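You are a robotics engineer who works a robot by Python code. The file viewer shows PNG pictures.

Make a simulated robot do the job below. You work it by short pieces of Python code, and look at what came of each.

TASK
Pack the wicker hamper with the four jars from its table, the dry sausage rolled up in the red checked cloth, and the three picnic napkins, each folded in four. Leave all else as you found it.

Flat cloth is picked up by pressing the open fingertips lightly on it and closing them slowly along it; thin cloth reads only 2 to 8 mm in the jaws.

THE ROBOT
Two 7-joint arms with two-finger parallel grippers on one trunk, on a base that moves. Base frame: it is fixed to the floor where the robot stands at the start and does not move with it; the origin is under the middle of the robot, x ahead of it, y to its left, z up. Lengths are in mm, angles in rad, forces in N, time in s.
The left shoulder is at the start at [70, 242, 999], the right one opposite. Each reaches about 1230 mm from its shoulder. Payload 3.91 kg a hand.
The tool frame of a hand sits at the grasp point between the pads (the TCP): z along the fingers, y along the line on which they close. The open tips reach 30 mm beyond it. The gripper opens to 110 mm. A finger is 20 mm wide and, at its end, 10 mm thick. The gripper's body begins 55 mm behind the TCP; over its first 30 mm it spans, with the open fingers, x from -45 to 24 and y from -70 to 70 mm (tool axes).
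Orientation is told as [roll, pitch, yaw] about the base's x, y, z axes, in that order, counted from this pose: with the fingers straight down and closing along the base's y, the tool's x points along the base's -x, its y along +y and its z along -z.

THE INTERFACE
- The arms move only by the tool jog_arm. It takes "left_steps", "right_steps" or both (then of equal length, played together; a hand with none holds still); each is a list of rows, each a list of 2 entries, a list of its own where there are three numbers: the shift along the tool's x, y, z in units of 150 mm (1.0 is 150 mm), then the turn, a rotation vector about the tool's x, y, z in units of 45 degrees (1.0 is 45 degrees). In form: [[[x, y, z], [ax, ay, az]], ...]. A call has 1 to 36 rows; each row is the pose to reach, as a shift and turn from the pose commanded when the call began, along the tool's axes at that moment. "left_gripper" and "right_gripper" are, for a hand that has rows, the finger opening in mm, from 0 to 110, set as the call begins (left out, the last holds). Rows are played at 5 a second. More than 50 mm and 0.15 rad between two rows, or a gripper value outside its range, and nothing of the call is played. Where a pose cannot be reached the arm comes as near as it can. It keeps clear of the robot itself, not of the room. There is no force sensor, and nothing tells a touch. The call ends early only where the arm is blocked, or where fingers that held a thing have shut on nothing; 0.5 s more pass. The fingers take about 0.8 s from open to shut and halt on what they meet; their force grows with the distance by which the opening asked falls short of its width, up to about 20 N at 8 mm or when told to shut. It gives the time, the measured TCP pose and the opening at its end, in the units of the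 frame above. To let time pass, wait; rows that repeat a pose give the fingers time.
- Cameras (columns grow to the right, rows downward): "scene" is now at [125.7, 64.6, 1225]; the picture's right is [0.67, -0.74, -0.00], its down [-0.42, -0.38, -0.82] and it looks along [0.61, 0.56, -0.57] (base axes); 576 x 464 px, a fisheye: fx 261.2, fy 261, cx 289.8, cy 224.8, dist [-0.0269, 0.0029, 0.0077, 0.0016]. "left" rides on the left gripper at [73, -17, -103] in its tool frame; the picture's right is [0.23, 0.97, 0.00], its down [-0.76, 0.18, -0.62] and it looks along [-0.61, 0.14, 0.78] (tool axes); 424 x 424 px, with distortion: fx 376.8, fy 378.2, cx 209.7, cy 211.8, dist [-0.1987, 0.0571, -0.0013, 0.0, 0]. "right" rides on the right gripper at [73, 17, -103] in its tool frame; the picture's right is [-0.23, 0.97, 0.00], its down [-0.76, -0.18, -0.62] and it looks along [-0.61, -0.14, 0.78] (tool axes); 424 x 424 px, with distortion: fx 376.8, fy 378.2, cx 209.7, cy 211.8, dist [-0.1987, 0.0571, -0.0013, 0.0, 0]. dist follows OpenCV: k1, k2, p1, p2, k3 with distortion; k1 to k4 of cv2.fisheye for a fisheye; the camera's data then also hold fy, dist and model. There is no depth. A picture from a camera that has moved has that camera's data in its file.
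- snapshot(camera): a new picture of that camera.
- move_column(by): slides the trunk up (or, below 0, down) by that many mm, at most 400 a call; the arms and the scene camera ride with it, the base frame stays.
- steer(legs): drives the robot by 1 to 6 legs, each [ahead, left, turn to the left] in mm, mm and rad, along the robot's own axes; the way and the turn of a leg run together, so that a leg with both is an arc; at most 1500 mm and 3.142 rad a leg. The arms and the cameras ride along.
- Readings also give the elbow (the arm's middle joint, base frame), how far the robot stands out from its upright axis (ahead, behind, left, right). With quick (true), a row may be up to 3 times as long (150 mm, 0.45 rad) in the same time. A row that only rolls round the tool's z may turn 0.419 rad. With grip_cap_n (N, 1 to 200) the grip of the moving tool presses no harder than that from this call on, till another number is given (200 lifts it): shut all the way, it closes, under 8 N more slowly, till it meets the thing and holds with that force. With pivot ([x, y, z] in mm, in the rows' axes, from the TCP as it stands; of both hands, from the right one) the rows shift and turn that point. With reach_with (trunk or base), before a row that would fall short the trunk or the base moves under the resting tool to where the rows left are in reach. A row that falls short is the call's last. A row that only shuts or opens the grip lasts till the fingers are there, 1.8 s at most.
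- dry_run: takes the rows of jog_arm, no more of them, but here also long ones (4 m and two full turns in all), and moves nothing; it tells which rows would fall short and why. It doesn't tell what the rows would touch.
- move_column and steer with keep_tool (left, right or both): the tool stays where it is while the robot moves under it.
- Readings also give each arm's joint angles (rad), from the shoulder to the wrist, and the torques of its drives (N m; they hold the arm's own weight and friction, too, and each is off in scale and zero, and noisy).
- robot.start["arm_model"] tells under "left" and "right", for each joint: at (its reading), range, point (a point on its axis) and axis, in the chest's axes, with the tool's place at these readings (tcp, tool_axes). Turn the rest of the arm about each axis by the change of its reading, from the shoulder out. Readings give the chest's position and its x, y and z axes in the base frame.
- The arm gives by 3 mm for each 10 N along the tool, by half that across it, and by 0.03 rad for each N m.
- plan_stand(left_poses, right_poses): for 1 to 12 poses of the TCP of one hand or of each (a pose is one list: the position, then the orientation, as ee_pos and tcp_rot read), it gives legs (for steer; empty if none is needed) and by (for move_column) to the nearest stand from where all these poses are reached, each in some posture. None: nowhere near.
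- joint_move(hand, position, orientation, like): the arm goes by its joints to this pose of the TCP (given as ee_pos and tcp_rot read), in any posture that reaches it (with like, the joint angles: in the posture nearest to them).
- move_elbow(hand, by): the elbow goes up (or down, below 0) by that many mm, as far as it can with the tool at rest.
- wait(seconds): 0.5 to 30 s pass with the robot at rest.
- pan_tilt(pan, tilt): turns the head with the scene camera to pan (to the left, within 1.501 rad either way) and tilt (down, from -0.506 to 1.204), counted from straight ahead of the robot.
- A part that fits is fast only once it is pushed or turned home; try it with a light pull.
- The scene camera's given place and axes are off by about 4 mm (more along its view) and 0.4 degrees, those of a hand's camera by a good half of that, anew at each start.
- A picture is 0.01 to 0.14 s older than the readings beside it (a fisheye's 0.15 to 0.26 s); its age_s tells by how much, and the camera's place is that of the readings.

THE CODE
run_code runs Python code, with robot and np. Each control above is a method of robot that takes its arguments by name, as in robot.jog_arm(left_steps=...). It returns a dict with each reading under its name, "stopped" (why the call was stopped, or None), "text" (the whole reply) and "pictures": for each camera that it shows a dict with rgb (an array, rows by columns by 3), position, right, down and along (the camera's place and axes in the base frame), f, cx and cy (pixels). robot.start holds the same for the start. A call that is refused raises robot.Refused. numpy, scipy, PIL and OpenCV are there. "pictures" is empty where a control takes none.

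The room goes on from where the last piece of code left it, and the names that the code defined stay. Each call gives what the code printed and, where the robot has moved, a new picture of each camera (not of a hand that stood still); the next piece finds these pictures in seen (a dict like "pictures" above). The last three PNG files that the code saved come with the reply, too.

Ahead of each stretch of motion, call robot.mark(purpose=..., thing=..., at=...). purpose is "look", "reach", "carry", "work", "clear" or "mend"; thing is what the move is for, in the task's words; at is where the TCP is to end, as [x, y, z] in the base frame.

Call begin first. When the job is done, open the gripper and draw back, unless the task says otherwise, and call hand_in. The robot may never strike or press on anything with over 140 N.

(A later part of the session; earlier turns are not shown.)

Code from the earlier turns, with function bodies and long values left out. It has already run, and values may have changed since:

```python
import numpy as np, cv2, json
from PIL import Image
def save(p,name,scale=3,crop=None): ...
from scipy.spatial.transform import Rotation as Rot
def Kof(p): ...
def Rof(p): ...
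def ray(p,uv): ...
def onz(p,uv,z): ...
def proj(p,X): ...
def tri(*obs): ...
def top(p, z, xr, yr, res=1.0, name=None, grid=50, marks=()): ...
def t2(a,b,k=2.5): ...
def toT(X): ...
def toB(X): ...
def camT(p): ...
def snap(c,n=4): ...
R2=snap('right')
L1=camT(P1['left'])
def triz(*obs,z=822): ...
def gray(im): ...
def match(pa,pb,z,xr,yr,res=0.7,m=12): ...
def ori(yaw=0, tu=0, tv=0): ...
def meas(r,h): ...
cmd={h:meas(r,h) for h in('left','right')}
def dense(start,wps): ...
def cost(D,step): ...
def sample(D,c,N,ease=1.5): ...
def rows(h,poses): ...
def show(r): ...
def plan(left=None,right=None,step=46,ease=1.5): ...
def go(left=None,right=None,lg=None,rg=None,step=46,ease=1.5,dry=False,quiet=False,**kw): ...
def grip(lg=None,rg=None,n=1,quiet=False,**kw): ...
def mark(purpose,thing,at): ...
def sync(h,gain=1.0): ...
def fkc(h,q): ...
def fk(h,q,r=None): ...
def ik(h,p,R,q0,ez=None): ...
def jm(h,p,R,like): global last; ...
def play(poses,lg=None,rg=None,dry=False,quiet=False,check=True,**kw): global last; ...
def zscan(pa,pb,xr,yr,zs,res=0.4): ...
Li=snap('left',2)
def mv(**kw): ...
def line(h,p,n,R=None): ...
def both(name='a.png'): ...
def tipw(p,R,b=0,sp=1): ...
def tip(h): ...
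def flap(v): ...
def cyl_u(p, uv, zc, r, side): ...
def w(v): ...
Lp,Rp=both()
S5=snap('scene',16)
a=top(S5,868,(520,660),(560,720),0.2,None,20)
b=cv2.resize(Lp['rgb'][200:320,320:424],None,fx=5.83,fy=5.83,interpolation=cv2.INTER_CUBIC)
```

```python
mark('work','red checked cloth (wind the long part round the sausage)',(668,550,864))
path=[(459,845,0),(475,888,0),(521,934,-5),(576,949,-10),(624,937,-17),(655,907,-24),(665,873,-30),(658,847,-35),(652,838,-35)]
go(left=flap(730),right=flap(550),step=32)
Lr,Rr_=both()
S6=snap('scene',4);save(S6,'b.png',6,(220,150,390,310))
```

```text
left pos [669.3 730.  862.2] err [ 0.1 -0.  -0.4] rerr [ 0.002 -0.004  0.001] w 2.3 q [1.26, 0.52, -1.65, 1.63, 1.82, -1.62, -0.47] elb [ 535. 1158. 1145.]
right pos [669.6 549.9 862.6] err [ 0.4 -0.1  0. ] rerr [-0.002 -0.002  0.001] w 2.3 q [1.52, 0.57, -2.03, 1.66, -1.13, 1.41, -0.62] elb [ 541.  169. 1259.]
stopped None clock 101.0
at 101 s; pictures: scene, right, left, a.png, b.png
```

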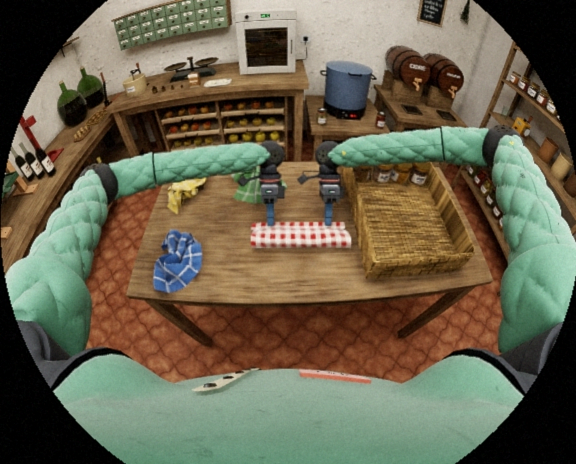

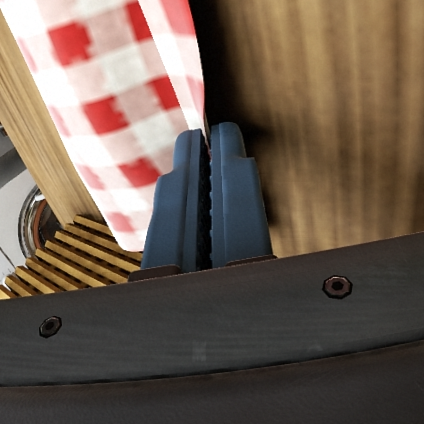

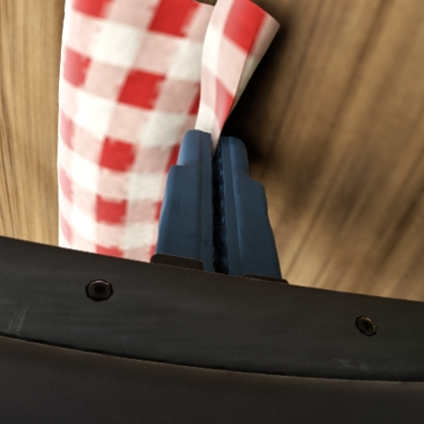

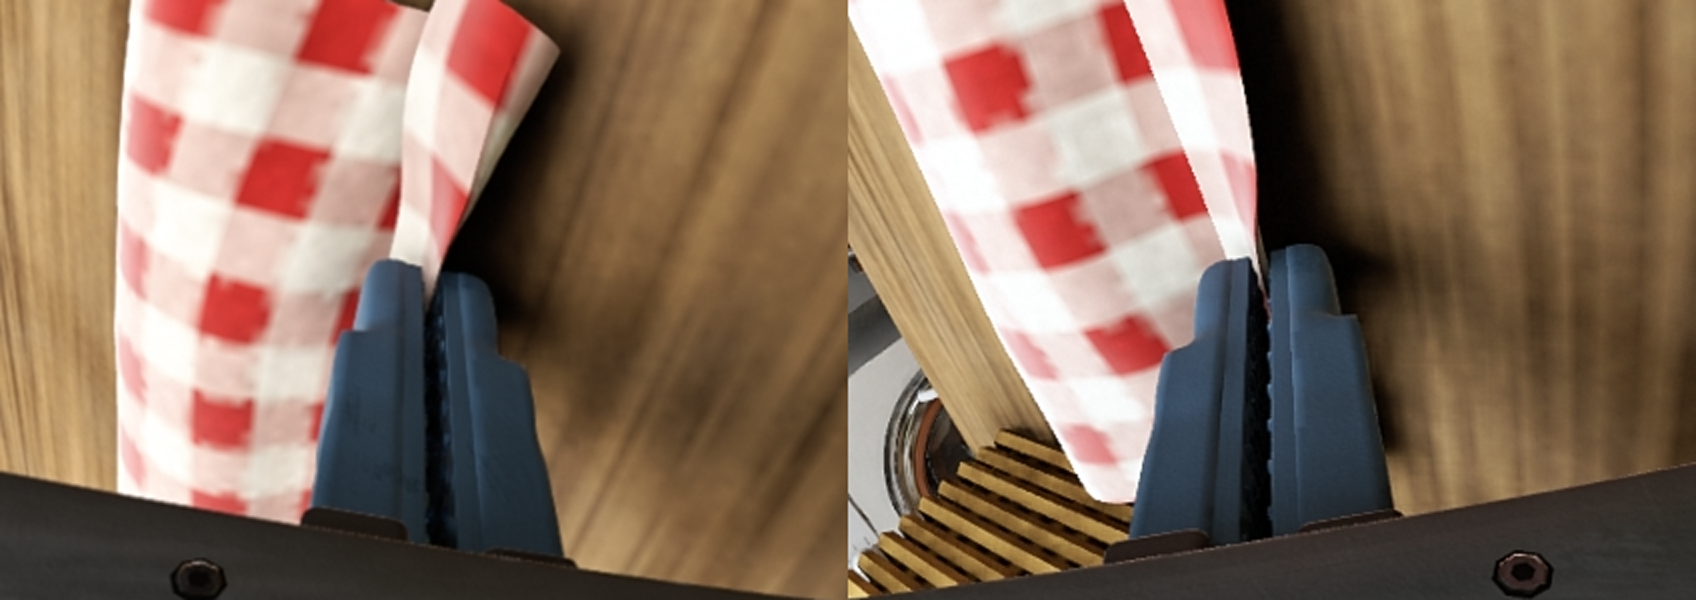

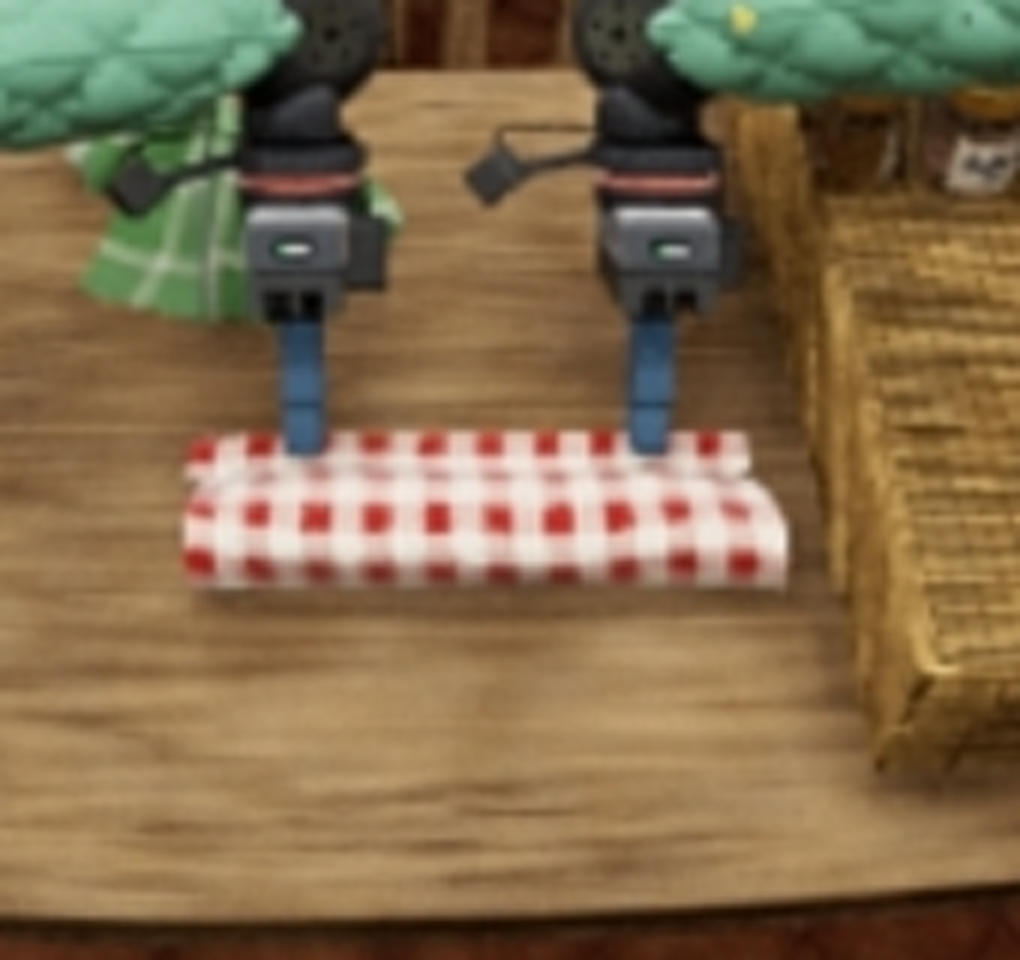

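```python
mark('clear','end of the red checked cloth',(700,550,905))
play({h:[cmd[h]]*2 for h in cmd},lg=16,rg=16,quiet=True)
go(left=[tipw((675,730,855),ori(-90,-35),10,0.5),((700,740,940),ori(-90,-25),40),((700,900,1040),ori(-60,0))],
   right=[tipw((675,550,855),ori(-90,-35),10,0.5),((690,555,950),ori(-90,-20),40),((600,600,975),ori(-90,10),30),((560,637,950),ori(-90,28))],step=40)
Rs=snap('right',2);Ls=snap('left',2)
S7=snap('scene',4);save(S7,'b.png',6,(220,150,390,310))
a=top(Rs,846,(520,720),(470,720),0.4,None,10);b=top(Ls,846,(520,720),(620,870),0.4,None,10)
Image.fromarray(np.hstack([b,a])).save('a.png')
```

```text
left pos [ 699.8  900.5 1039.9] err [-0.2  0.5 -0.1] rerr [ 0.002  0.001 -0.001] w 16.4 q [1.48, 0.92, -1.59, 2.01, 1.48, -1.52, 0.06] elb [ 431. 1327. 1268.]
right pos [560.7 637.1 949.8] err [ 0.7  0.1 -0.2] rerr [-0.005 -0.003 -0.003] w 16.4 q [1.7, 0.51, -2.13, 2.35, -2.35, 1.33, 0.46] elb [ 555.  196. 1340.]
stopped None clock 105.4
at 105 s; pictures: scene, right, left, b.png, a.png
```

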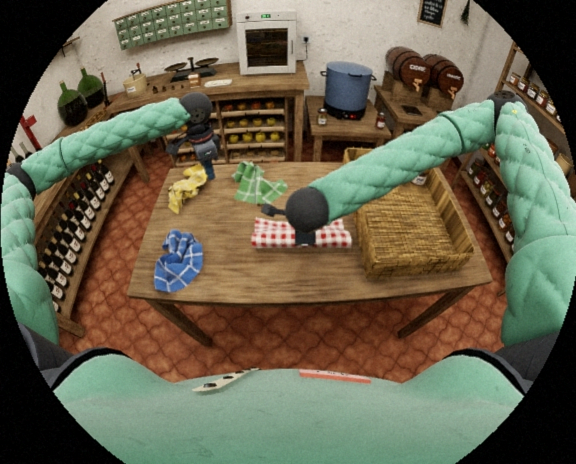

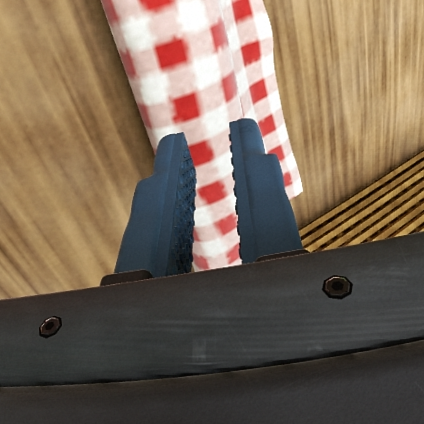

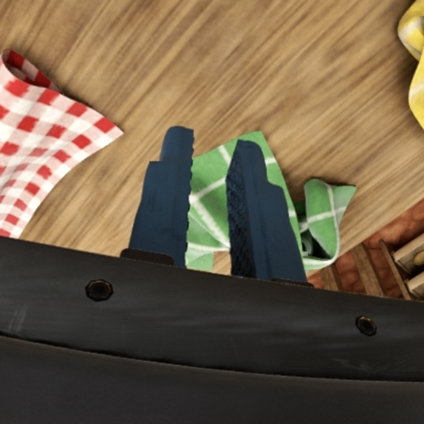

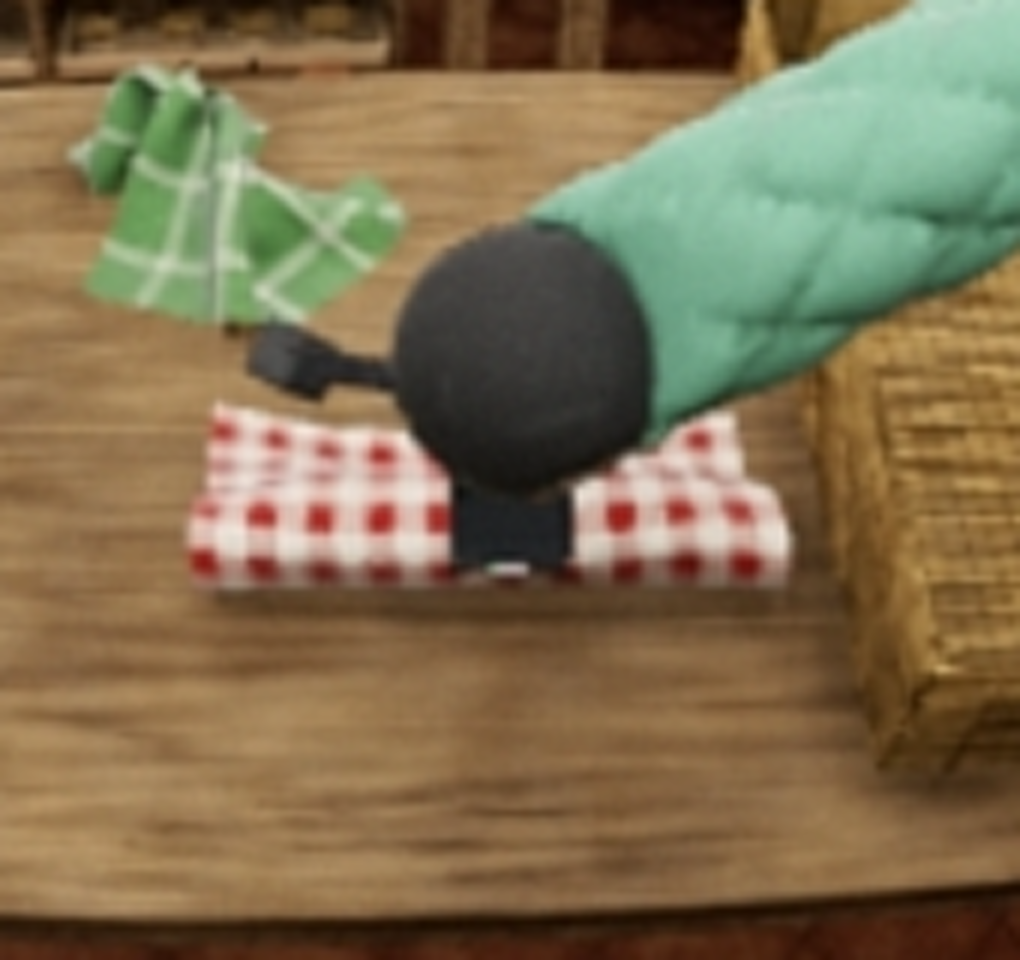

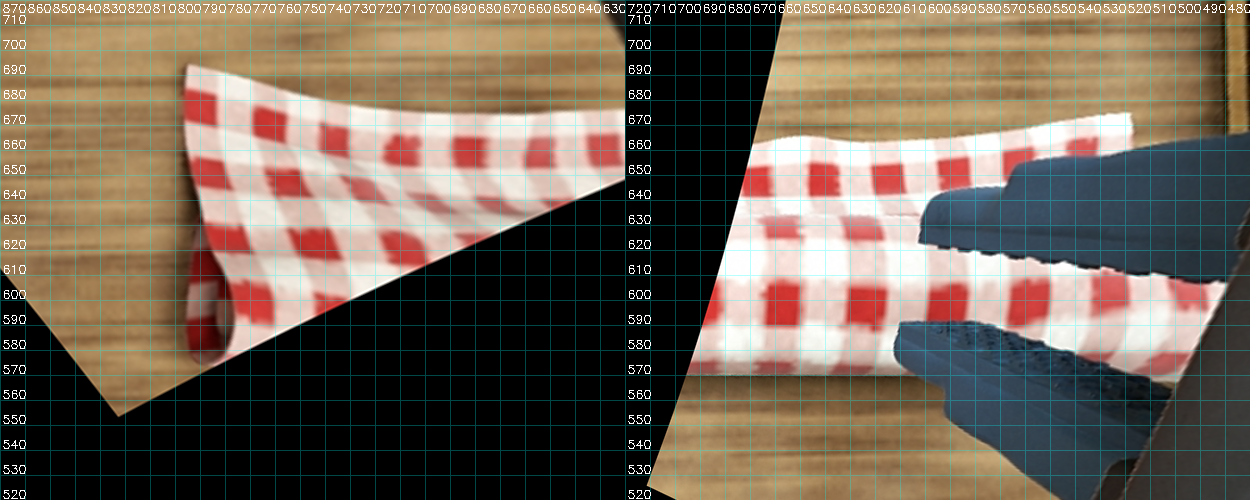

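```python
mark('reach','sausage rolled in the cloth',(596,638,866))
go(right=[((582,638,918),ori(-90,15),15,0.5),((595.6,638,866.5),ori(-90,15),0,0.5)],rg=78,quiet=True)
r=grip(rg=0)
assert 44<r['right_gripper_width']<66
mark('carry','sausage rolled in the cloth into the hamper',(808,273,874))
go(right=[((600,638,1030),ori(-90,8),60),((730,274,1030),ori(-90,4),30),((735,274,990),None)],step=40)
Rt_=snap('right',2);Lt=snap('left',2)
S8=snap('scene',4);save(S8,'b.png',6,(310,110,490,290))
a=top(Rt_,969,(640,840),(100,400),0.4,None,10)
Image.fromarray(a).save('a.png')
```

```text
left pos [ 699.8  900.6 1039.8] err [-0.2  0.6 -0.2] rerr [ 0.002  0.001 -0.001] w 16.4 q [1.5, 0.92, -1.6, 2.02, 1.48, -1.51, 0.06] elb [ 431. 1327. 1272.]
right pos [596.  637.8 866.5] err [ 0.4 -0.2  0. ] rerr [ 0.     0.002 -0.003] w 51.7 q [1.61, 0.51, -2.15, 2.14, -2.17, 1.14, 0.26] elb [ 559.  198. 1297.]
stopped None clock 108.3
left pos [ 700.   898.4 1040. ] err [ 0.  -1.6  0. ] rerr [ 0.003  0.002 -0.001] w 16.4 q [1.49, 0.92, -1.6, 2.01, 1.48, -1.51, 0.05] elb [ 431. 1327. 1269.]
right pos [735.6 274.3 990.6] err [0.6 0.3 0.6] rerr [-0.002 -0.002  0.002] w 51.7 q [1.86, 1.07, -2.15, 1.89, -1.61, 1.16, -0.78] elb [ 351.  -25. 1360.]
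stopped None clock 112.6
at 113 s; pictures: scene, right, b.png, a.png
```

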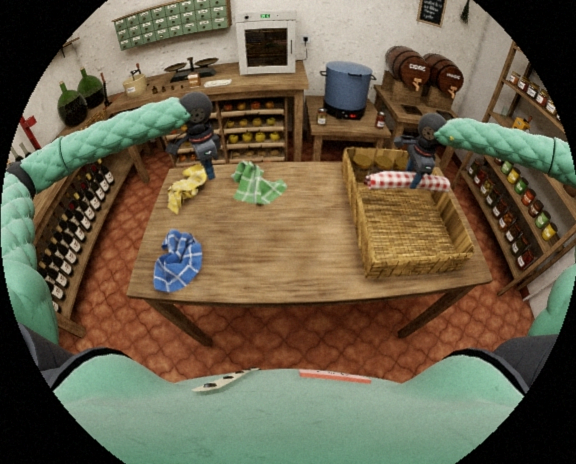

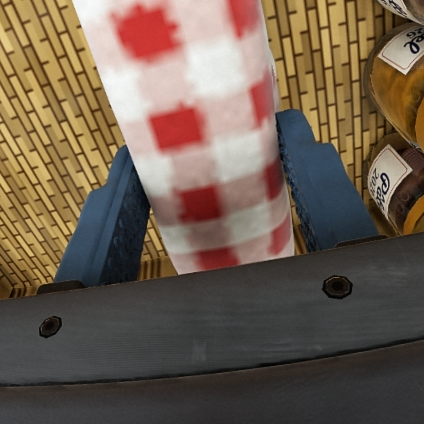

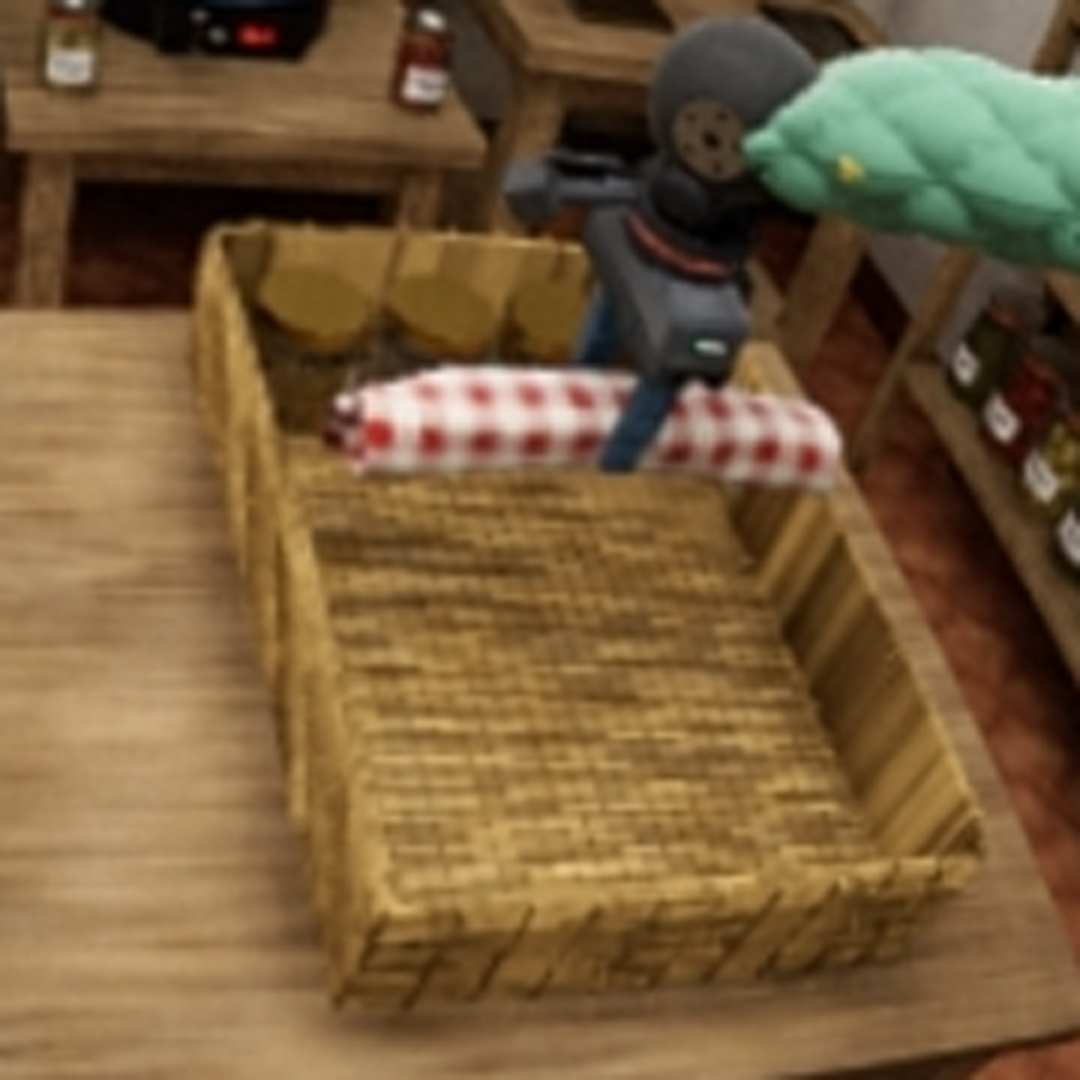

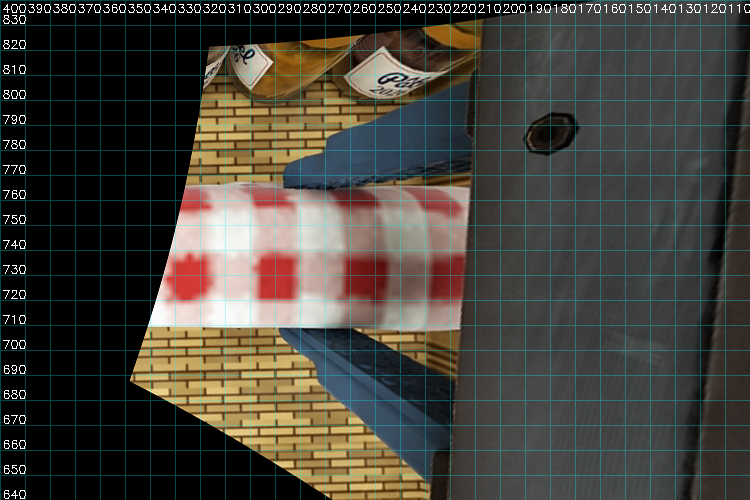

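```python
e=onz(S8,[(310+345/6,110+430/6),(310+838/6,110+445/6)],969); print(e.round())
assert e[0,1]<445 and e[1,1]>104
dv=274-((e[0,1]+e[1,1])/2-6); print(dv)
```

```text
[[723. 433. 969.]
 [733. 112. 969.]]
7.3019469324424335
at 113 s; pictures: none, as the robot has not moved
```

```python
r=go(right=[((735,275,925),None,10,0.7),((770,275,897),None,20,0.45),((800,275,883),ori(-90,5),10,0.4),((808,275,874),None,0,0.25)])
Ru=snap('right',2)
S9=snap('scene',4);save(S9,'b.png',6,(310,110,490,290))
print(r['right_joint torques'])
```

```text
left pos [ 699.9  898.9 1040.1] err [-0.1 -1.1  0.1] rerr [ 0.003  0.002 -0.001] w 16.4 q [1.49, 0.92, -1.6, 2.02, 1.48, -1.51, 0.06] elb [ 431. 1327. 1269.]
right pos [807.8 275.1 874.9] err [-0.2  0.1  0.9] rerr [0.002 0.001 0.002] w 51.7 q [1.67, 0.92, -2.15, 1.65, -1.62, 1.0, -0.84] elb [ 422.   23. 1312.]
stopped None clock 115.6
[50.31, -2.95, 5.16, -3.54, 0.03, -0.19, 0.89]
at 116 s; pictures: scene, right, b.png
```

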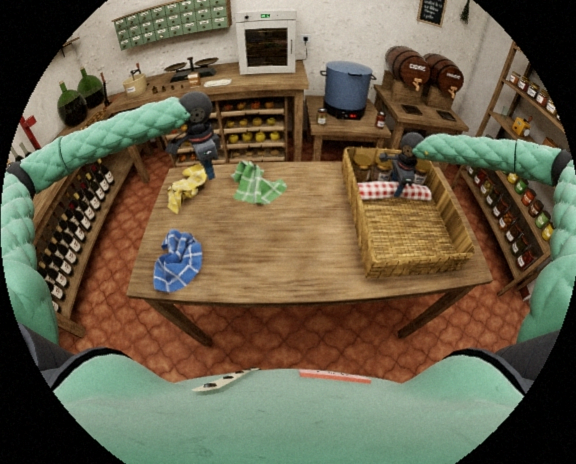

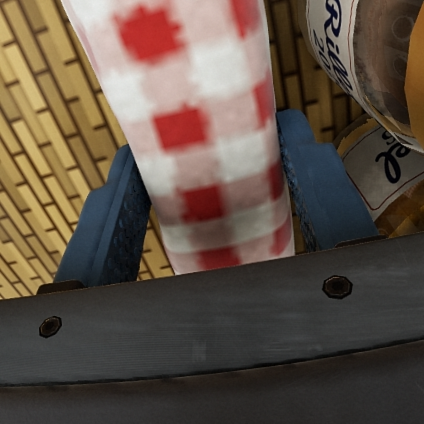

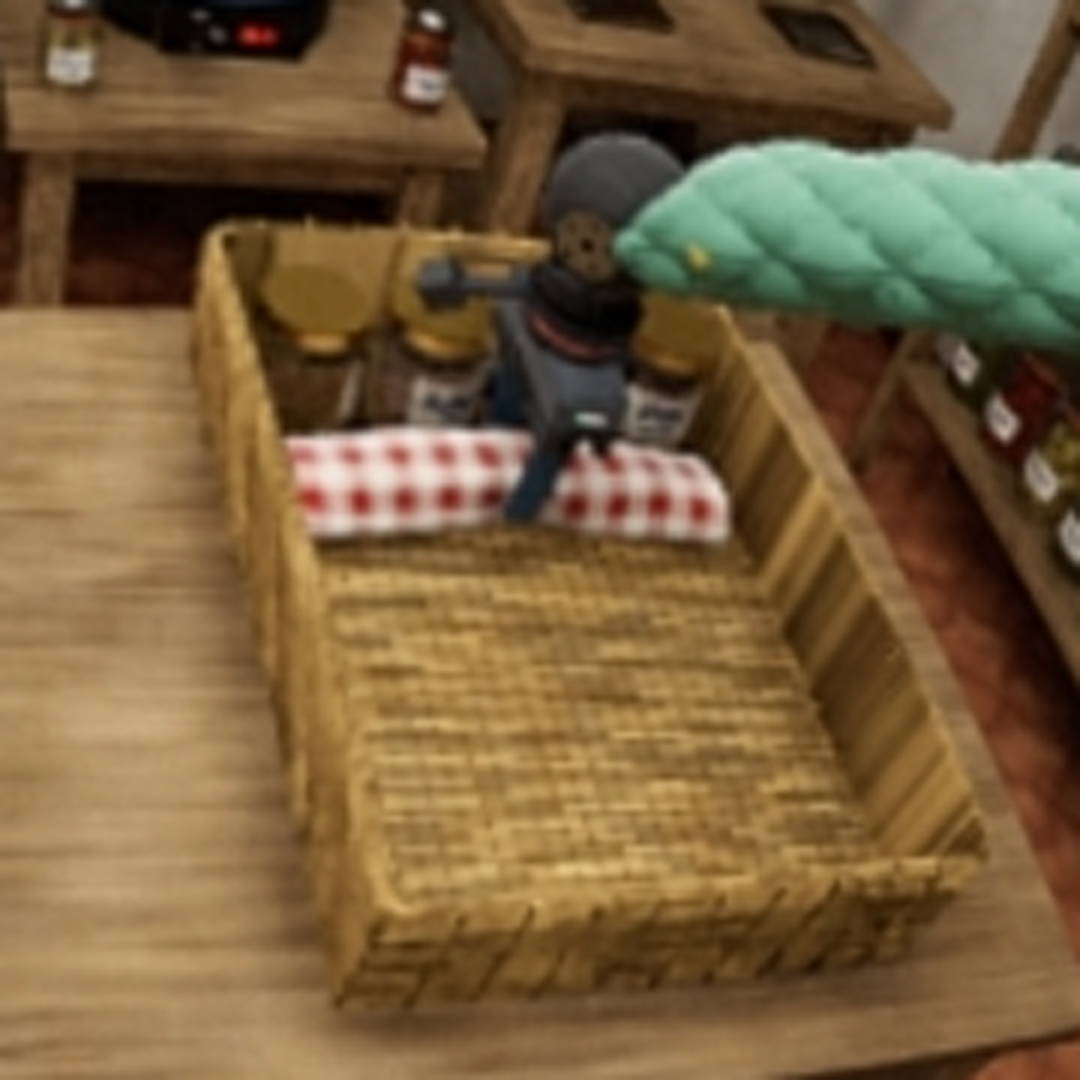

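```python
mark('clear','rolled sausage in the hamper',(800,280,990))
play({'right':[cmd['right']]*2},rg=68,quiet=True)
go(right=[((803,275,935),None,20,0.7),((790,300,1020),ori(-90))],quiet=True)
Rv=snap('right',3)
top(Rv,853,(680,960),(80,400),0.4,'a.png',25)
ims=[top(p,825,(720,980),(650,930),0.5,None,0) for p in (R2,L1,Li,Ls)]
Image.fromarray(np.vstack([np.hstack(ims[:2]),np.hstack(ims[2:])])).save('b.png')
```

```text
at 118 s; pictures: scene, right, a.png, b.png
```

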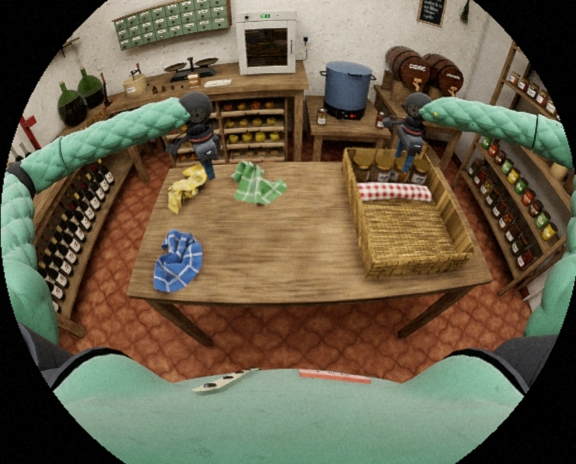

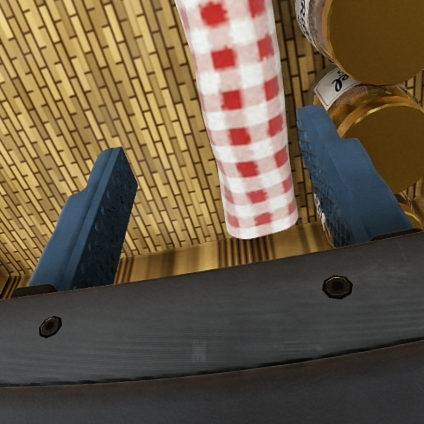

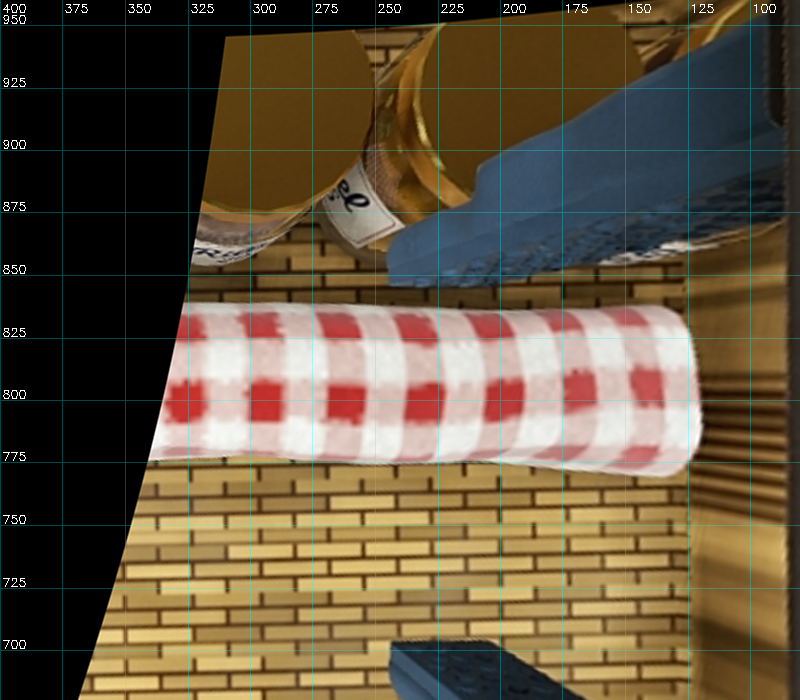

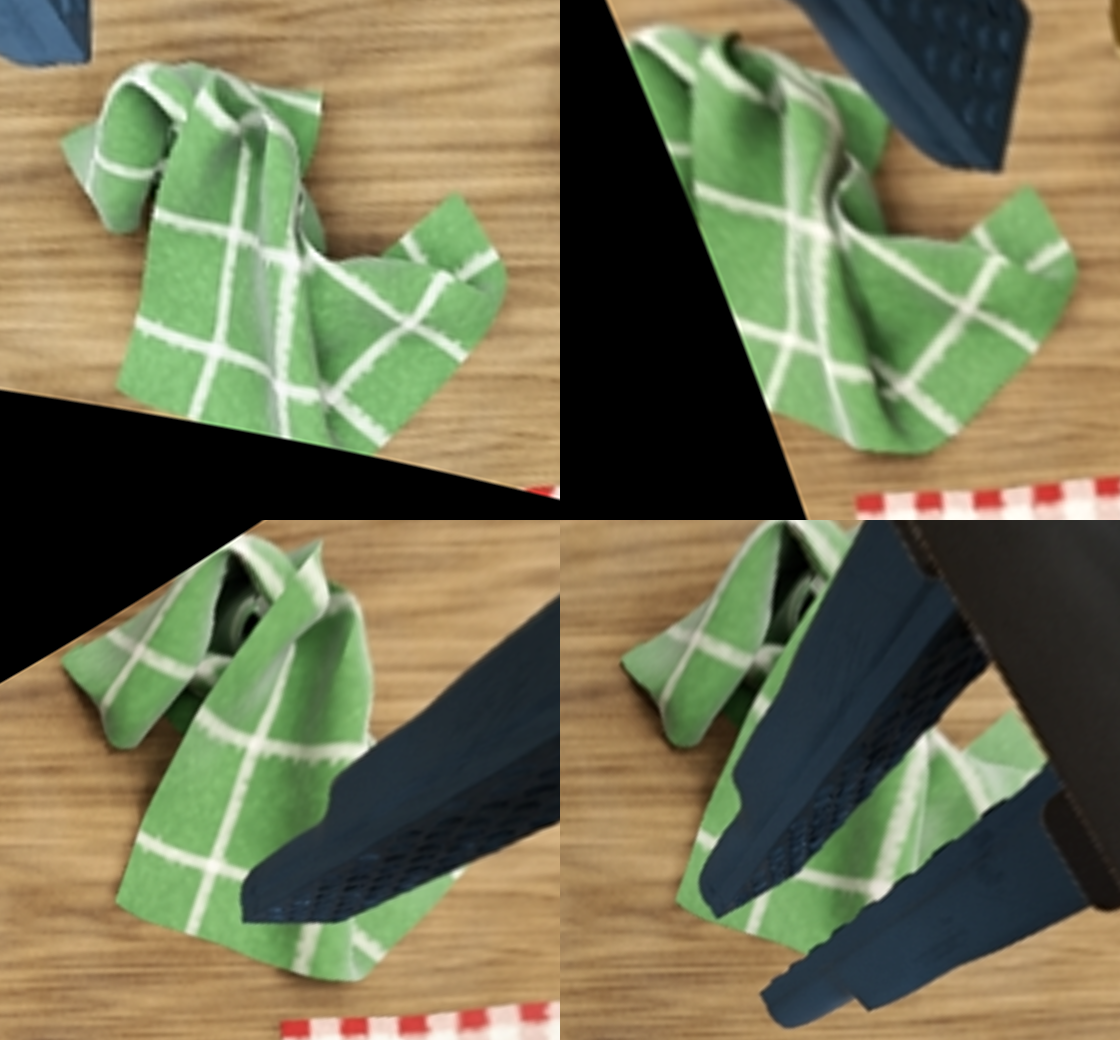

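```python
pA=np.array([860,708.4]); pB=np.array([807.6,850.5])
for ya in (-139,41):
    go(right=[((800,450,1020),ori((-90+ya)/2),40),((*pA,1000),ori(ya),50),((*pA,850),None),((*pA,950),None,30),((700,555,1180),ori(ya-60)),((700,555,1170),ori(ya-125)),((520,555,860),None)],
       left=[((*pB,1000),ori(-107),40),((*pB,850),None),((*pB,950),None,30),((700,827,1180),ori(-90)),((520,827,860),None)],dry=True)
    r=robot.dry_run(right_steps=rows('right',[((800,450,1020),ori((-90+ya)/2)),((*pA,1000),ori(ya)),((*pA,850),ori(ya))]),left_steps=rows('left',[((*pB,1040),ori(-107)),((*pB,1000),ori(-107)),((*pB,850),ori(-107))])); print(r['text'])
```

```text
39 every row is in reach
every row is in reach
46 every row is in reach
every row is in reach
at 118 s; pictures: scene
```

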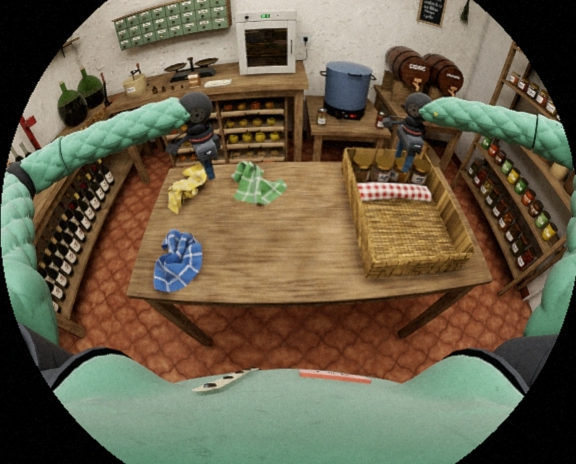

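```python
def oriL(yaw,lean=0):
    # lean about the closing axis; lean>0 moves the wrist toward the camera's side
    return ori(yaw)@Rot.from_euler('y',-lean,degrees=True).as_matrix()
print(oriL(-107,5)[:,2])
mark('reach','green napkin (two corners)',(*pA,851))
go(right=[((810,480,1020),ori(-110),60),((*pA,1000),ori(-139),50),((*pA,905),None)],left=[tipw((*pB,965),oriL(-107,5),40),tipw((*pB,875),oriL(-107,5))],lg=32,rg=26)
La,Ra=both()
a=top(Ra,822,(800,960),(620,800),0.3,None,10,marks=[pA]);b=top(La,822,(730,890),(740,920),0.3,None,10,marks=[pB])
Image.fromarray(np.hstack([b,a])).save('b.png')
```

```text
[-0.02548187 -0.08334745 -0.9961947 ]
left pos [808.1 852.3 904.1] err [-0.2 -0.7 -0.8] rerr [-0.    -0.002  0.001] w 32.3 q [1.35, 0.72, -1.63, 1.67, 1.44, -1.32, -0.91] elb [ 493. 1249. 1204.]
right pos [860.5 707.6 905. ] err [ 0.5 -0.8  0. ] rerr [-0.002 -0.002  0.001] w 25.8 q [1.64, 0.26, -2.07, 1.4, -1.42, 1.11, 0.37] elb [ 602.  326. 1319.]
stopped None clock 121.7
at 122 s; pictures: scene, right, left, a.png, b.png
```

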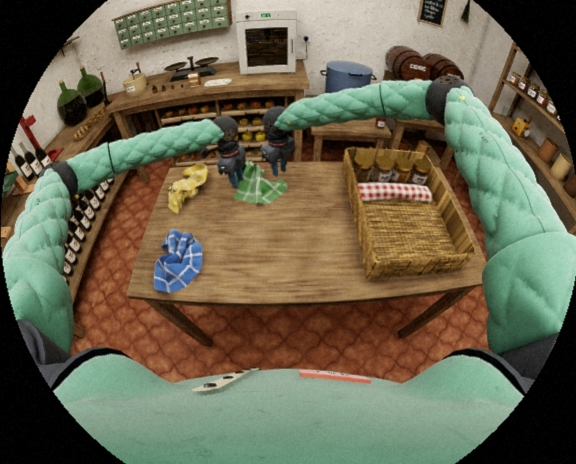

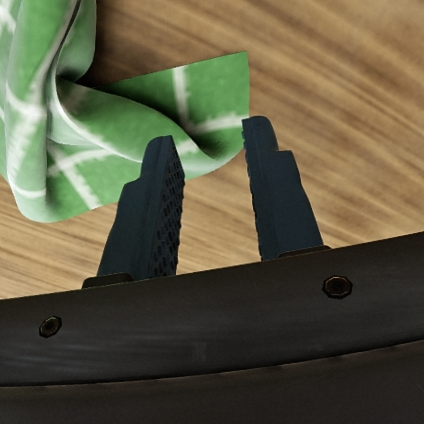

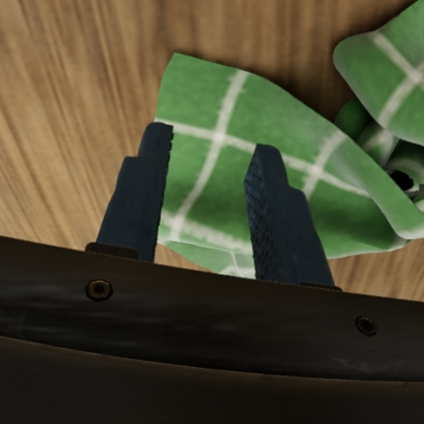

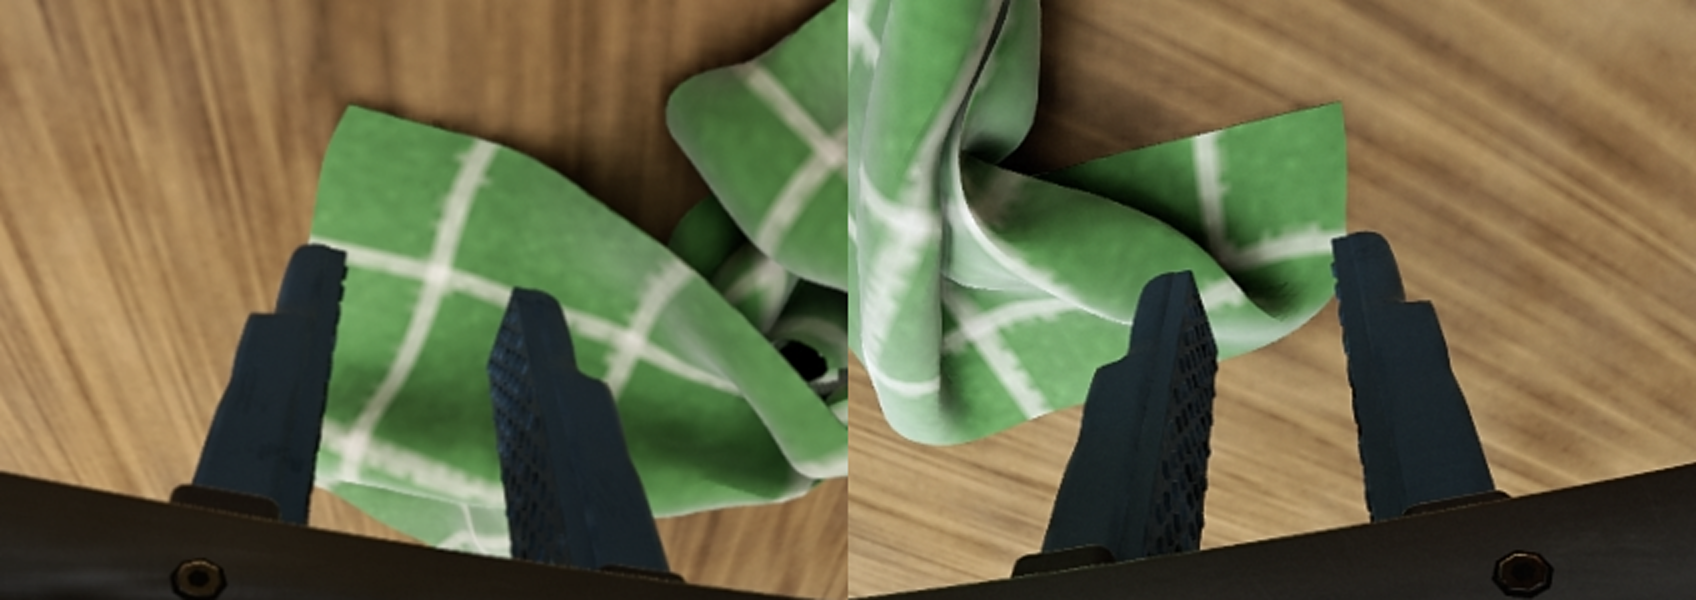

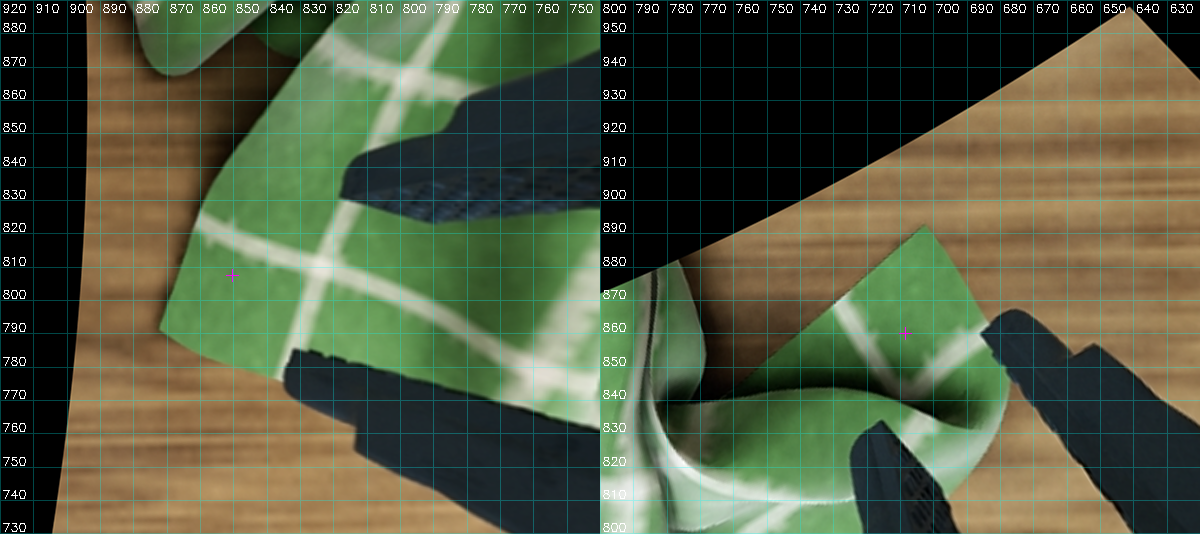

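```python
def pinch(left=None,right=None,zc=821.4,press=2.0,shift=None):
    # left/right: (xy, R); descends, presses and closes slowly
    W={}
    for h,a in(('left',left),('right',right)):
        if a is None: continue
        xy,R=a[:2]; z=(a[2] if len(a)>2 else zc)+10*abs(R[2,0])-press
        W[h]=[tipw((xy[0],xy[1],z+12),R,0,0.6),tipw((xy[0],xy[1],z),R,0,0.25)]
    return W
def closeslow(hands,n=4,shift={}):
    g={('lg' if h=='left' else 'rg'):0 for h in hands}
    play({h:line(h,cmd[h][0]+np.array(shift.get(h,(0,0,0)),float),n) for h in hands},**g,grip_cap_n=7,quiet=True,check=False)
    return grip(**g,grip_cap_n=200)
mark('work','green napkin (pinch two corners)',(867.5,711.4,851))
go(**pinch(left=((809.1,851.3),oriL(-111,5)),right=((867.5,711.4),ori(-139))),lg=32,rg=30)
La,Ra=both('b.png')
r=closeslow(['left','right'])
La,Ra=both()
```

```text
left pos [810.4 853.1 851.9] err [ 0.4 -0.7  1.7] rerr [-0.004 -0.001  0.004] w 32.3 q [1.31, 0.7, -1.66, 1.61, 1.42, -1.27, -1.0] elb [ 495. 1238. 1181.]
right pos [868.2 710.2 851.1] err [ 0.7 -1.2  1.7] rerr [-0.002 -0.001 -0.001] w 29.8 q [1.58, 0.22, -2.09, 1.32, -1.43, 1.06, 0.34] elb [ 605.  345. 1285.]
stopped None clock 122.9
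left pos [810.7 853.2 851.9] err [ 0.7 -0.5  1.7] rerr [-0.001 -0.003  0.001] w 1.9 q [1.31, 0.7, -1.66, 1.61, 1.42, -1.27, -1.0] elb [ 495. 1239. 1181.]
right pos [868.4 710.5 851.1] err [ 0.9 -0.9  1.7] rerr [ 0.001 -0.002  0.002] w 1.7 q [1.58, 0.22, -2.09, 1.32, -1.43, 1.06, 0.34] elb [ 605.  344. 1285.]
stopped None clock 126.8
at 127 s; pictures: scene, right, left, b.png, a.png
```

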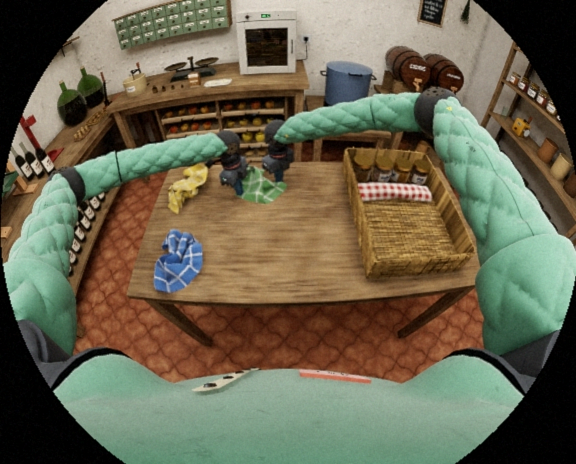

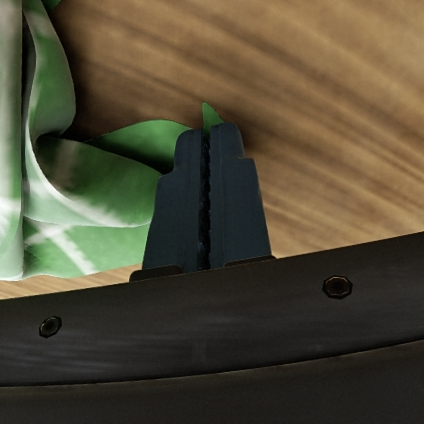

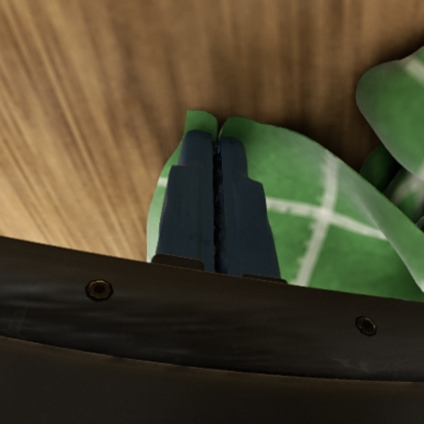

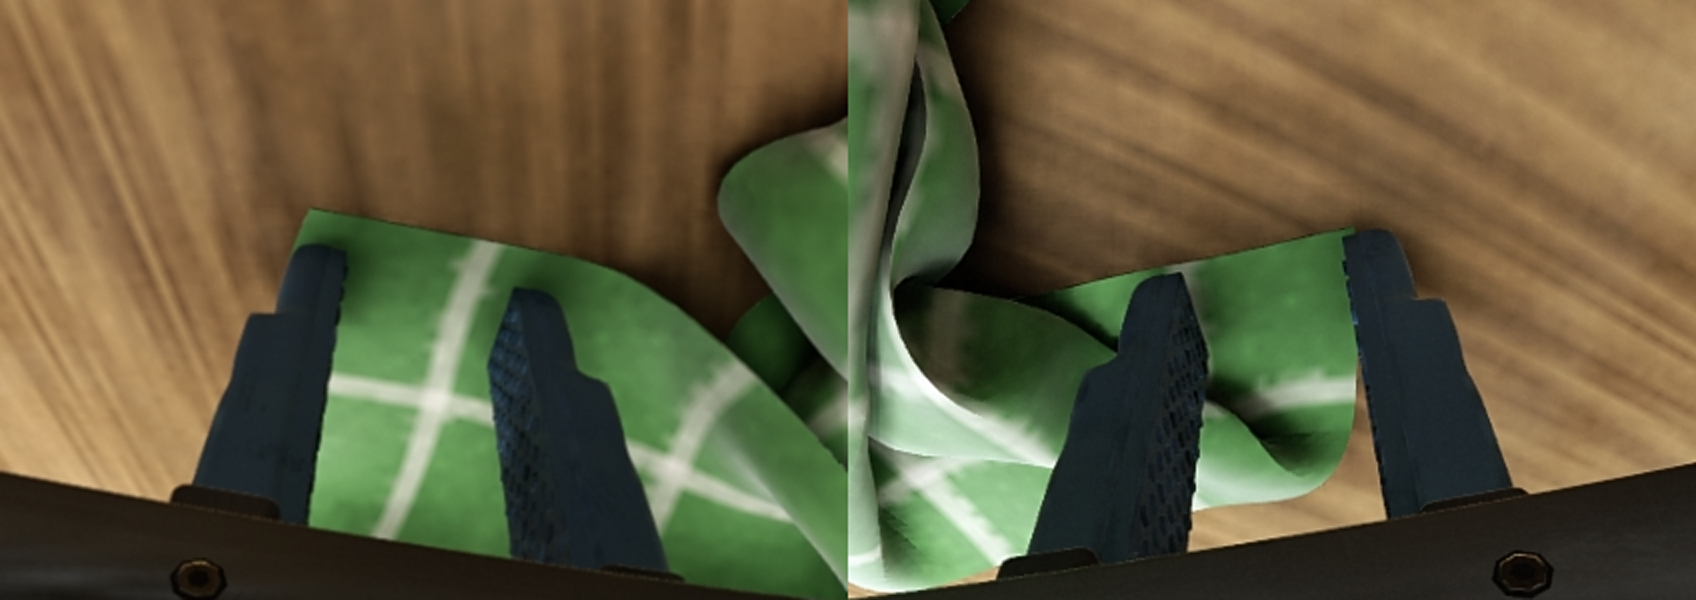

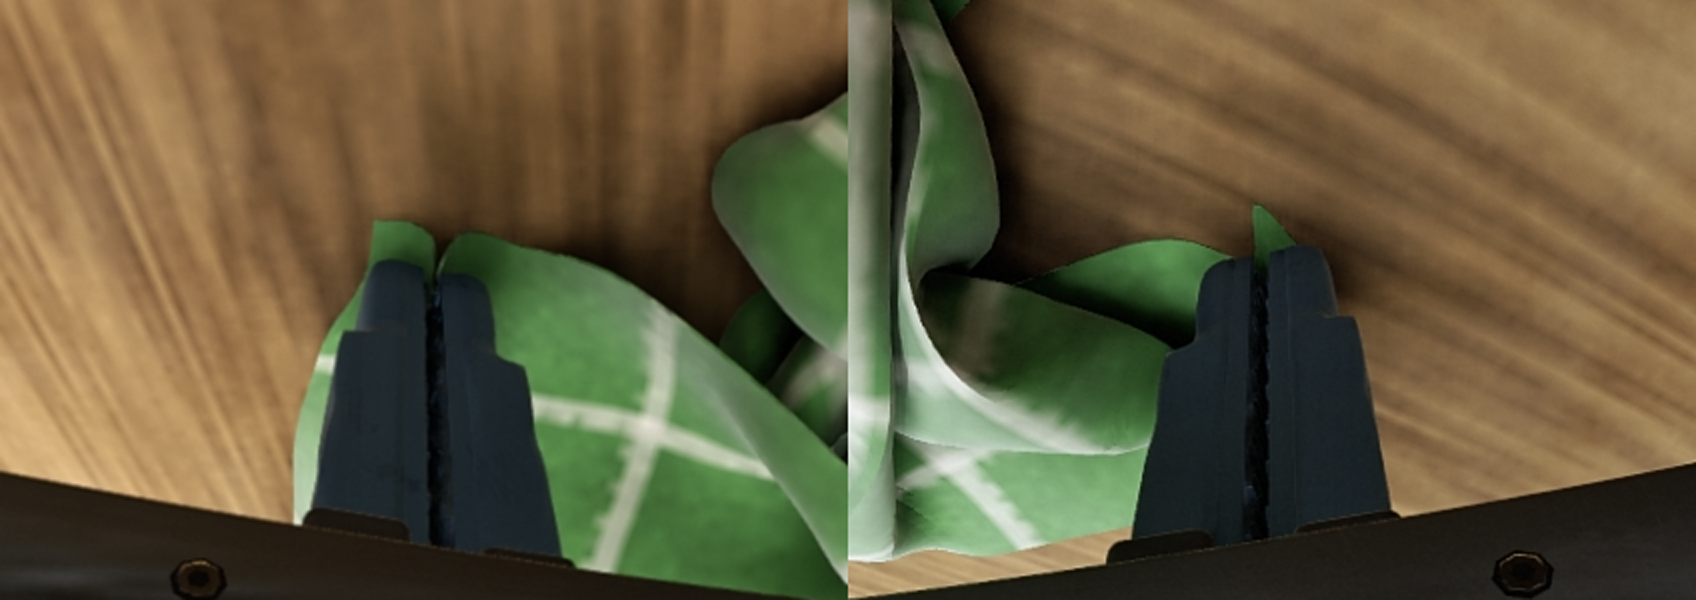

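```python
mark('work','green napkin (lift and spread)',(545,572,1190))
go(left=[tipw((808,853,900),oriL(-108,5),30,0.6),((760,850,1060),oriL(-100,2),60,0.7),((680,838,1170),ori(-94),60,0.7),((545,828,1195),ori(-90),0,0.7)],
   right=[tipw((862,700,900),ori(-150),30,0.6),((790,630,1060),ori(-200),60),((690,590,1170),ori(-245),60),((545,572,1195),ori(-270))],step=40)
La,Ra=both()
S=snap('scene',4);save(S,'b.png',5,(190,110,400,320))
```

```text
left pos [ 543.7  828.3 1195.7] err [-1.3  0.3  0.7] rerr [-0.004  0.    -0.004] w 1.9 q [1.69, 0.9, -1.48, 2.34, 1.74, -1.64, -0.12] elb [ 438. 1318. 1346.]
right pos [ 543.8  572.2 1195.9] err [-1.2  0.2  0.9] rerr [0.002 0.002 0.004] w 1.7 q [2.35, 0.64, -2.21, 2.31, -1.17, 1.11, 2.93] elb [ 406.  133. 1599.]
stopped None clock 132.0
at 134 s; pictures: scene, right, left, a.png, b.png
```

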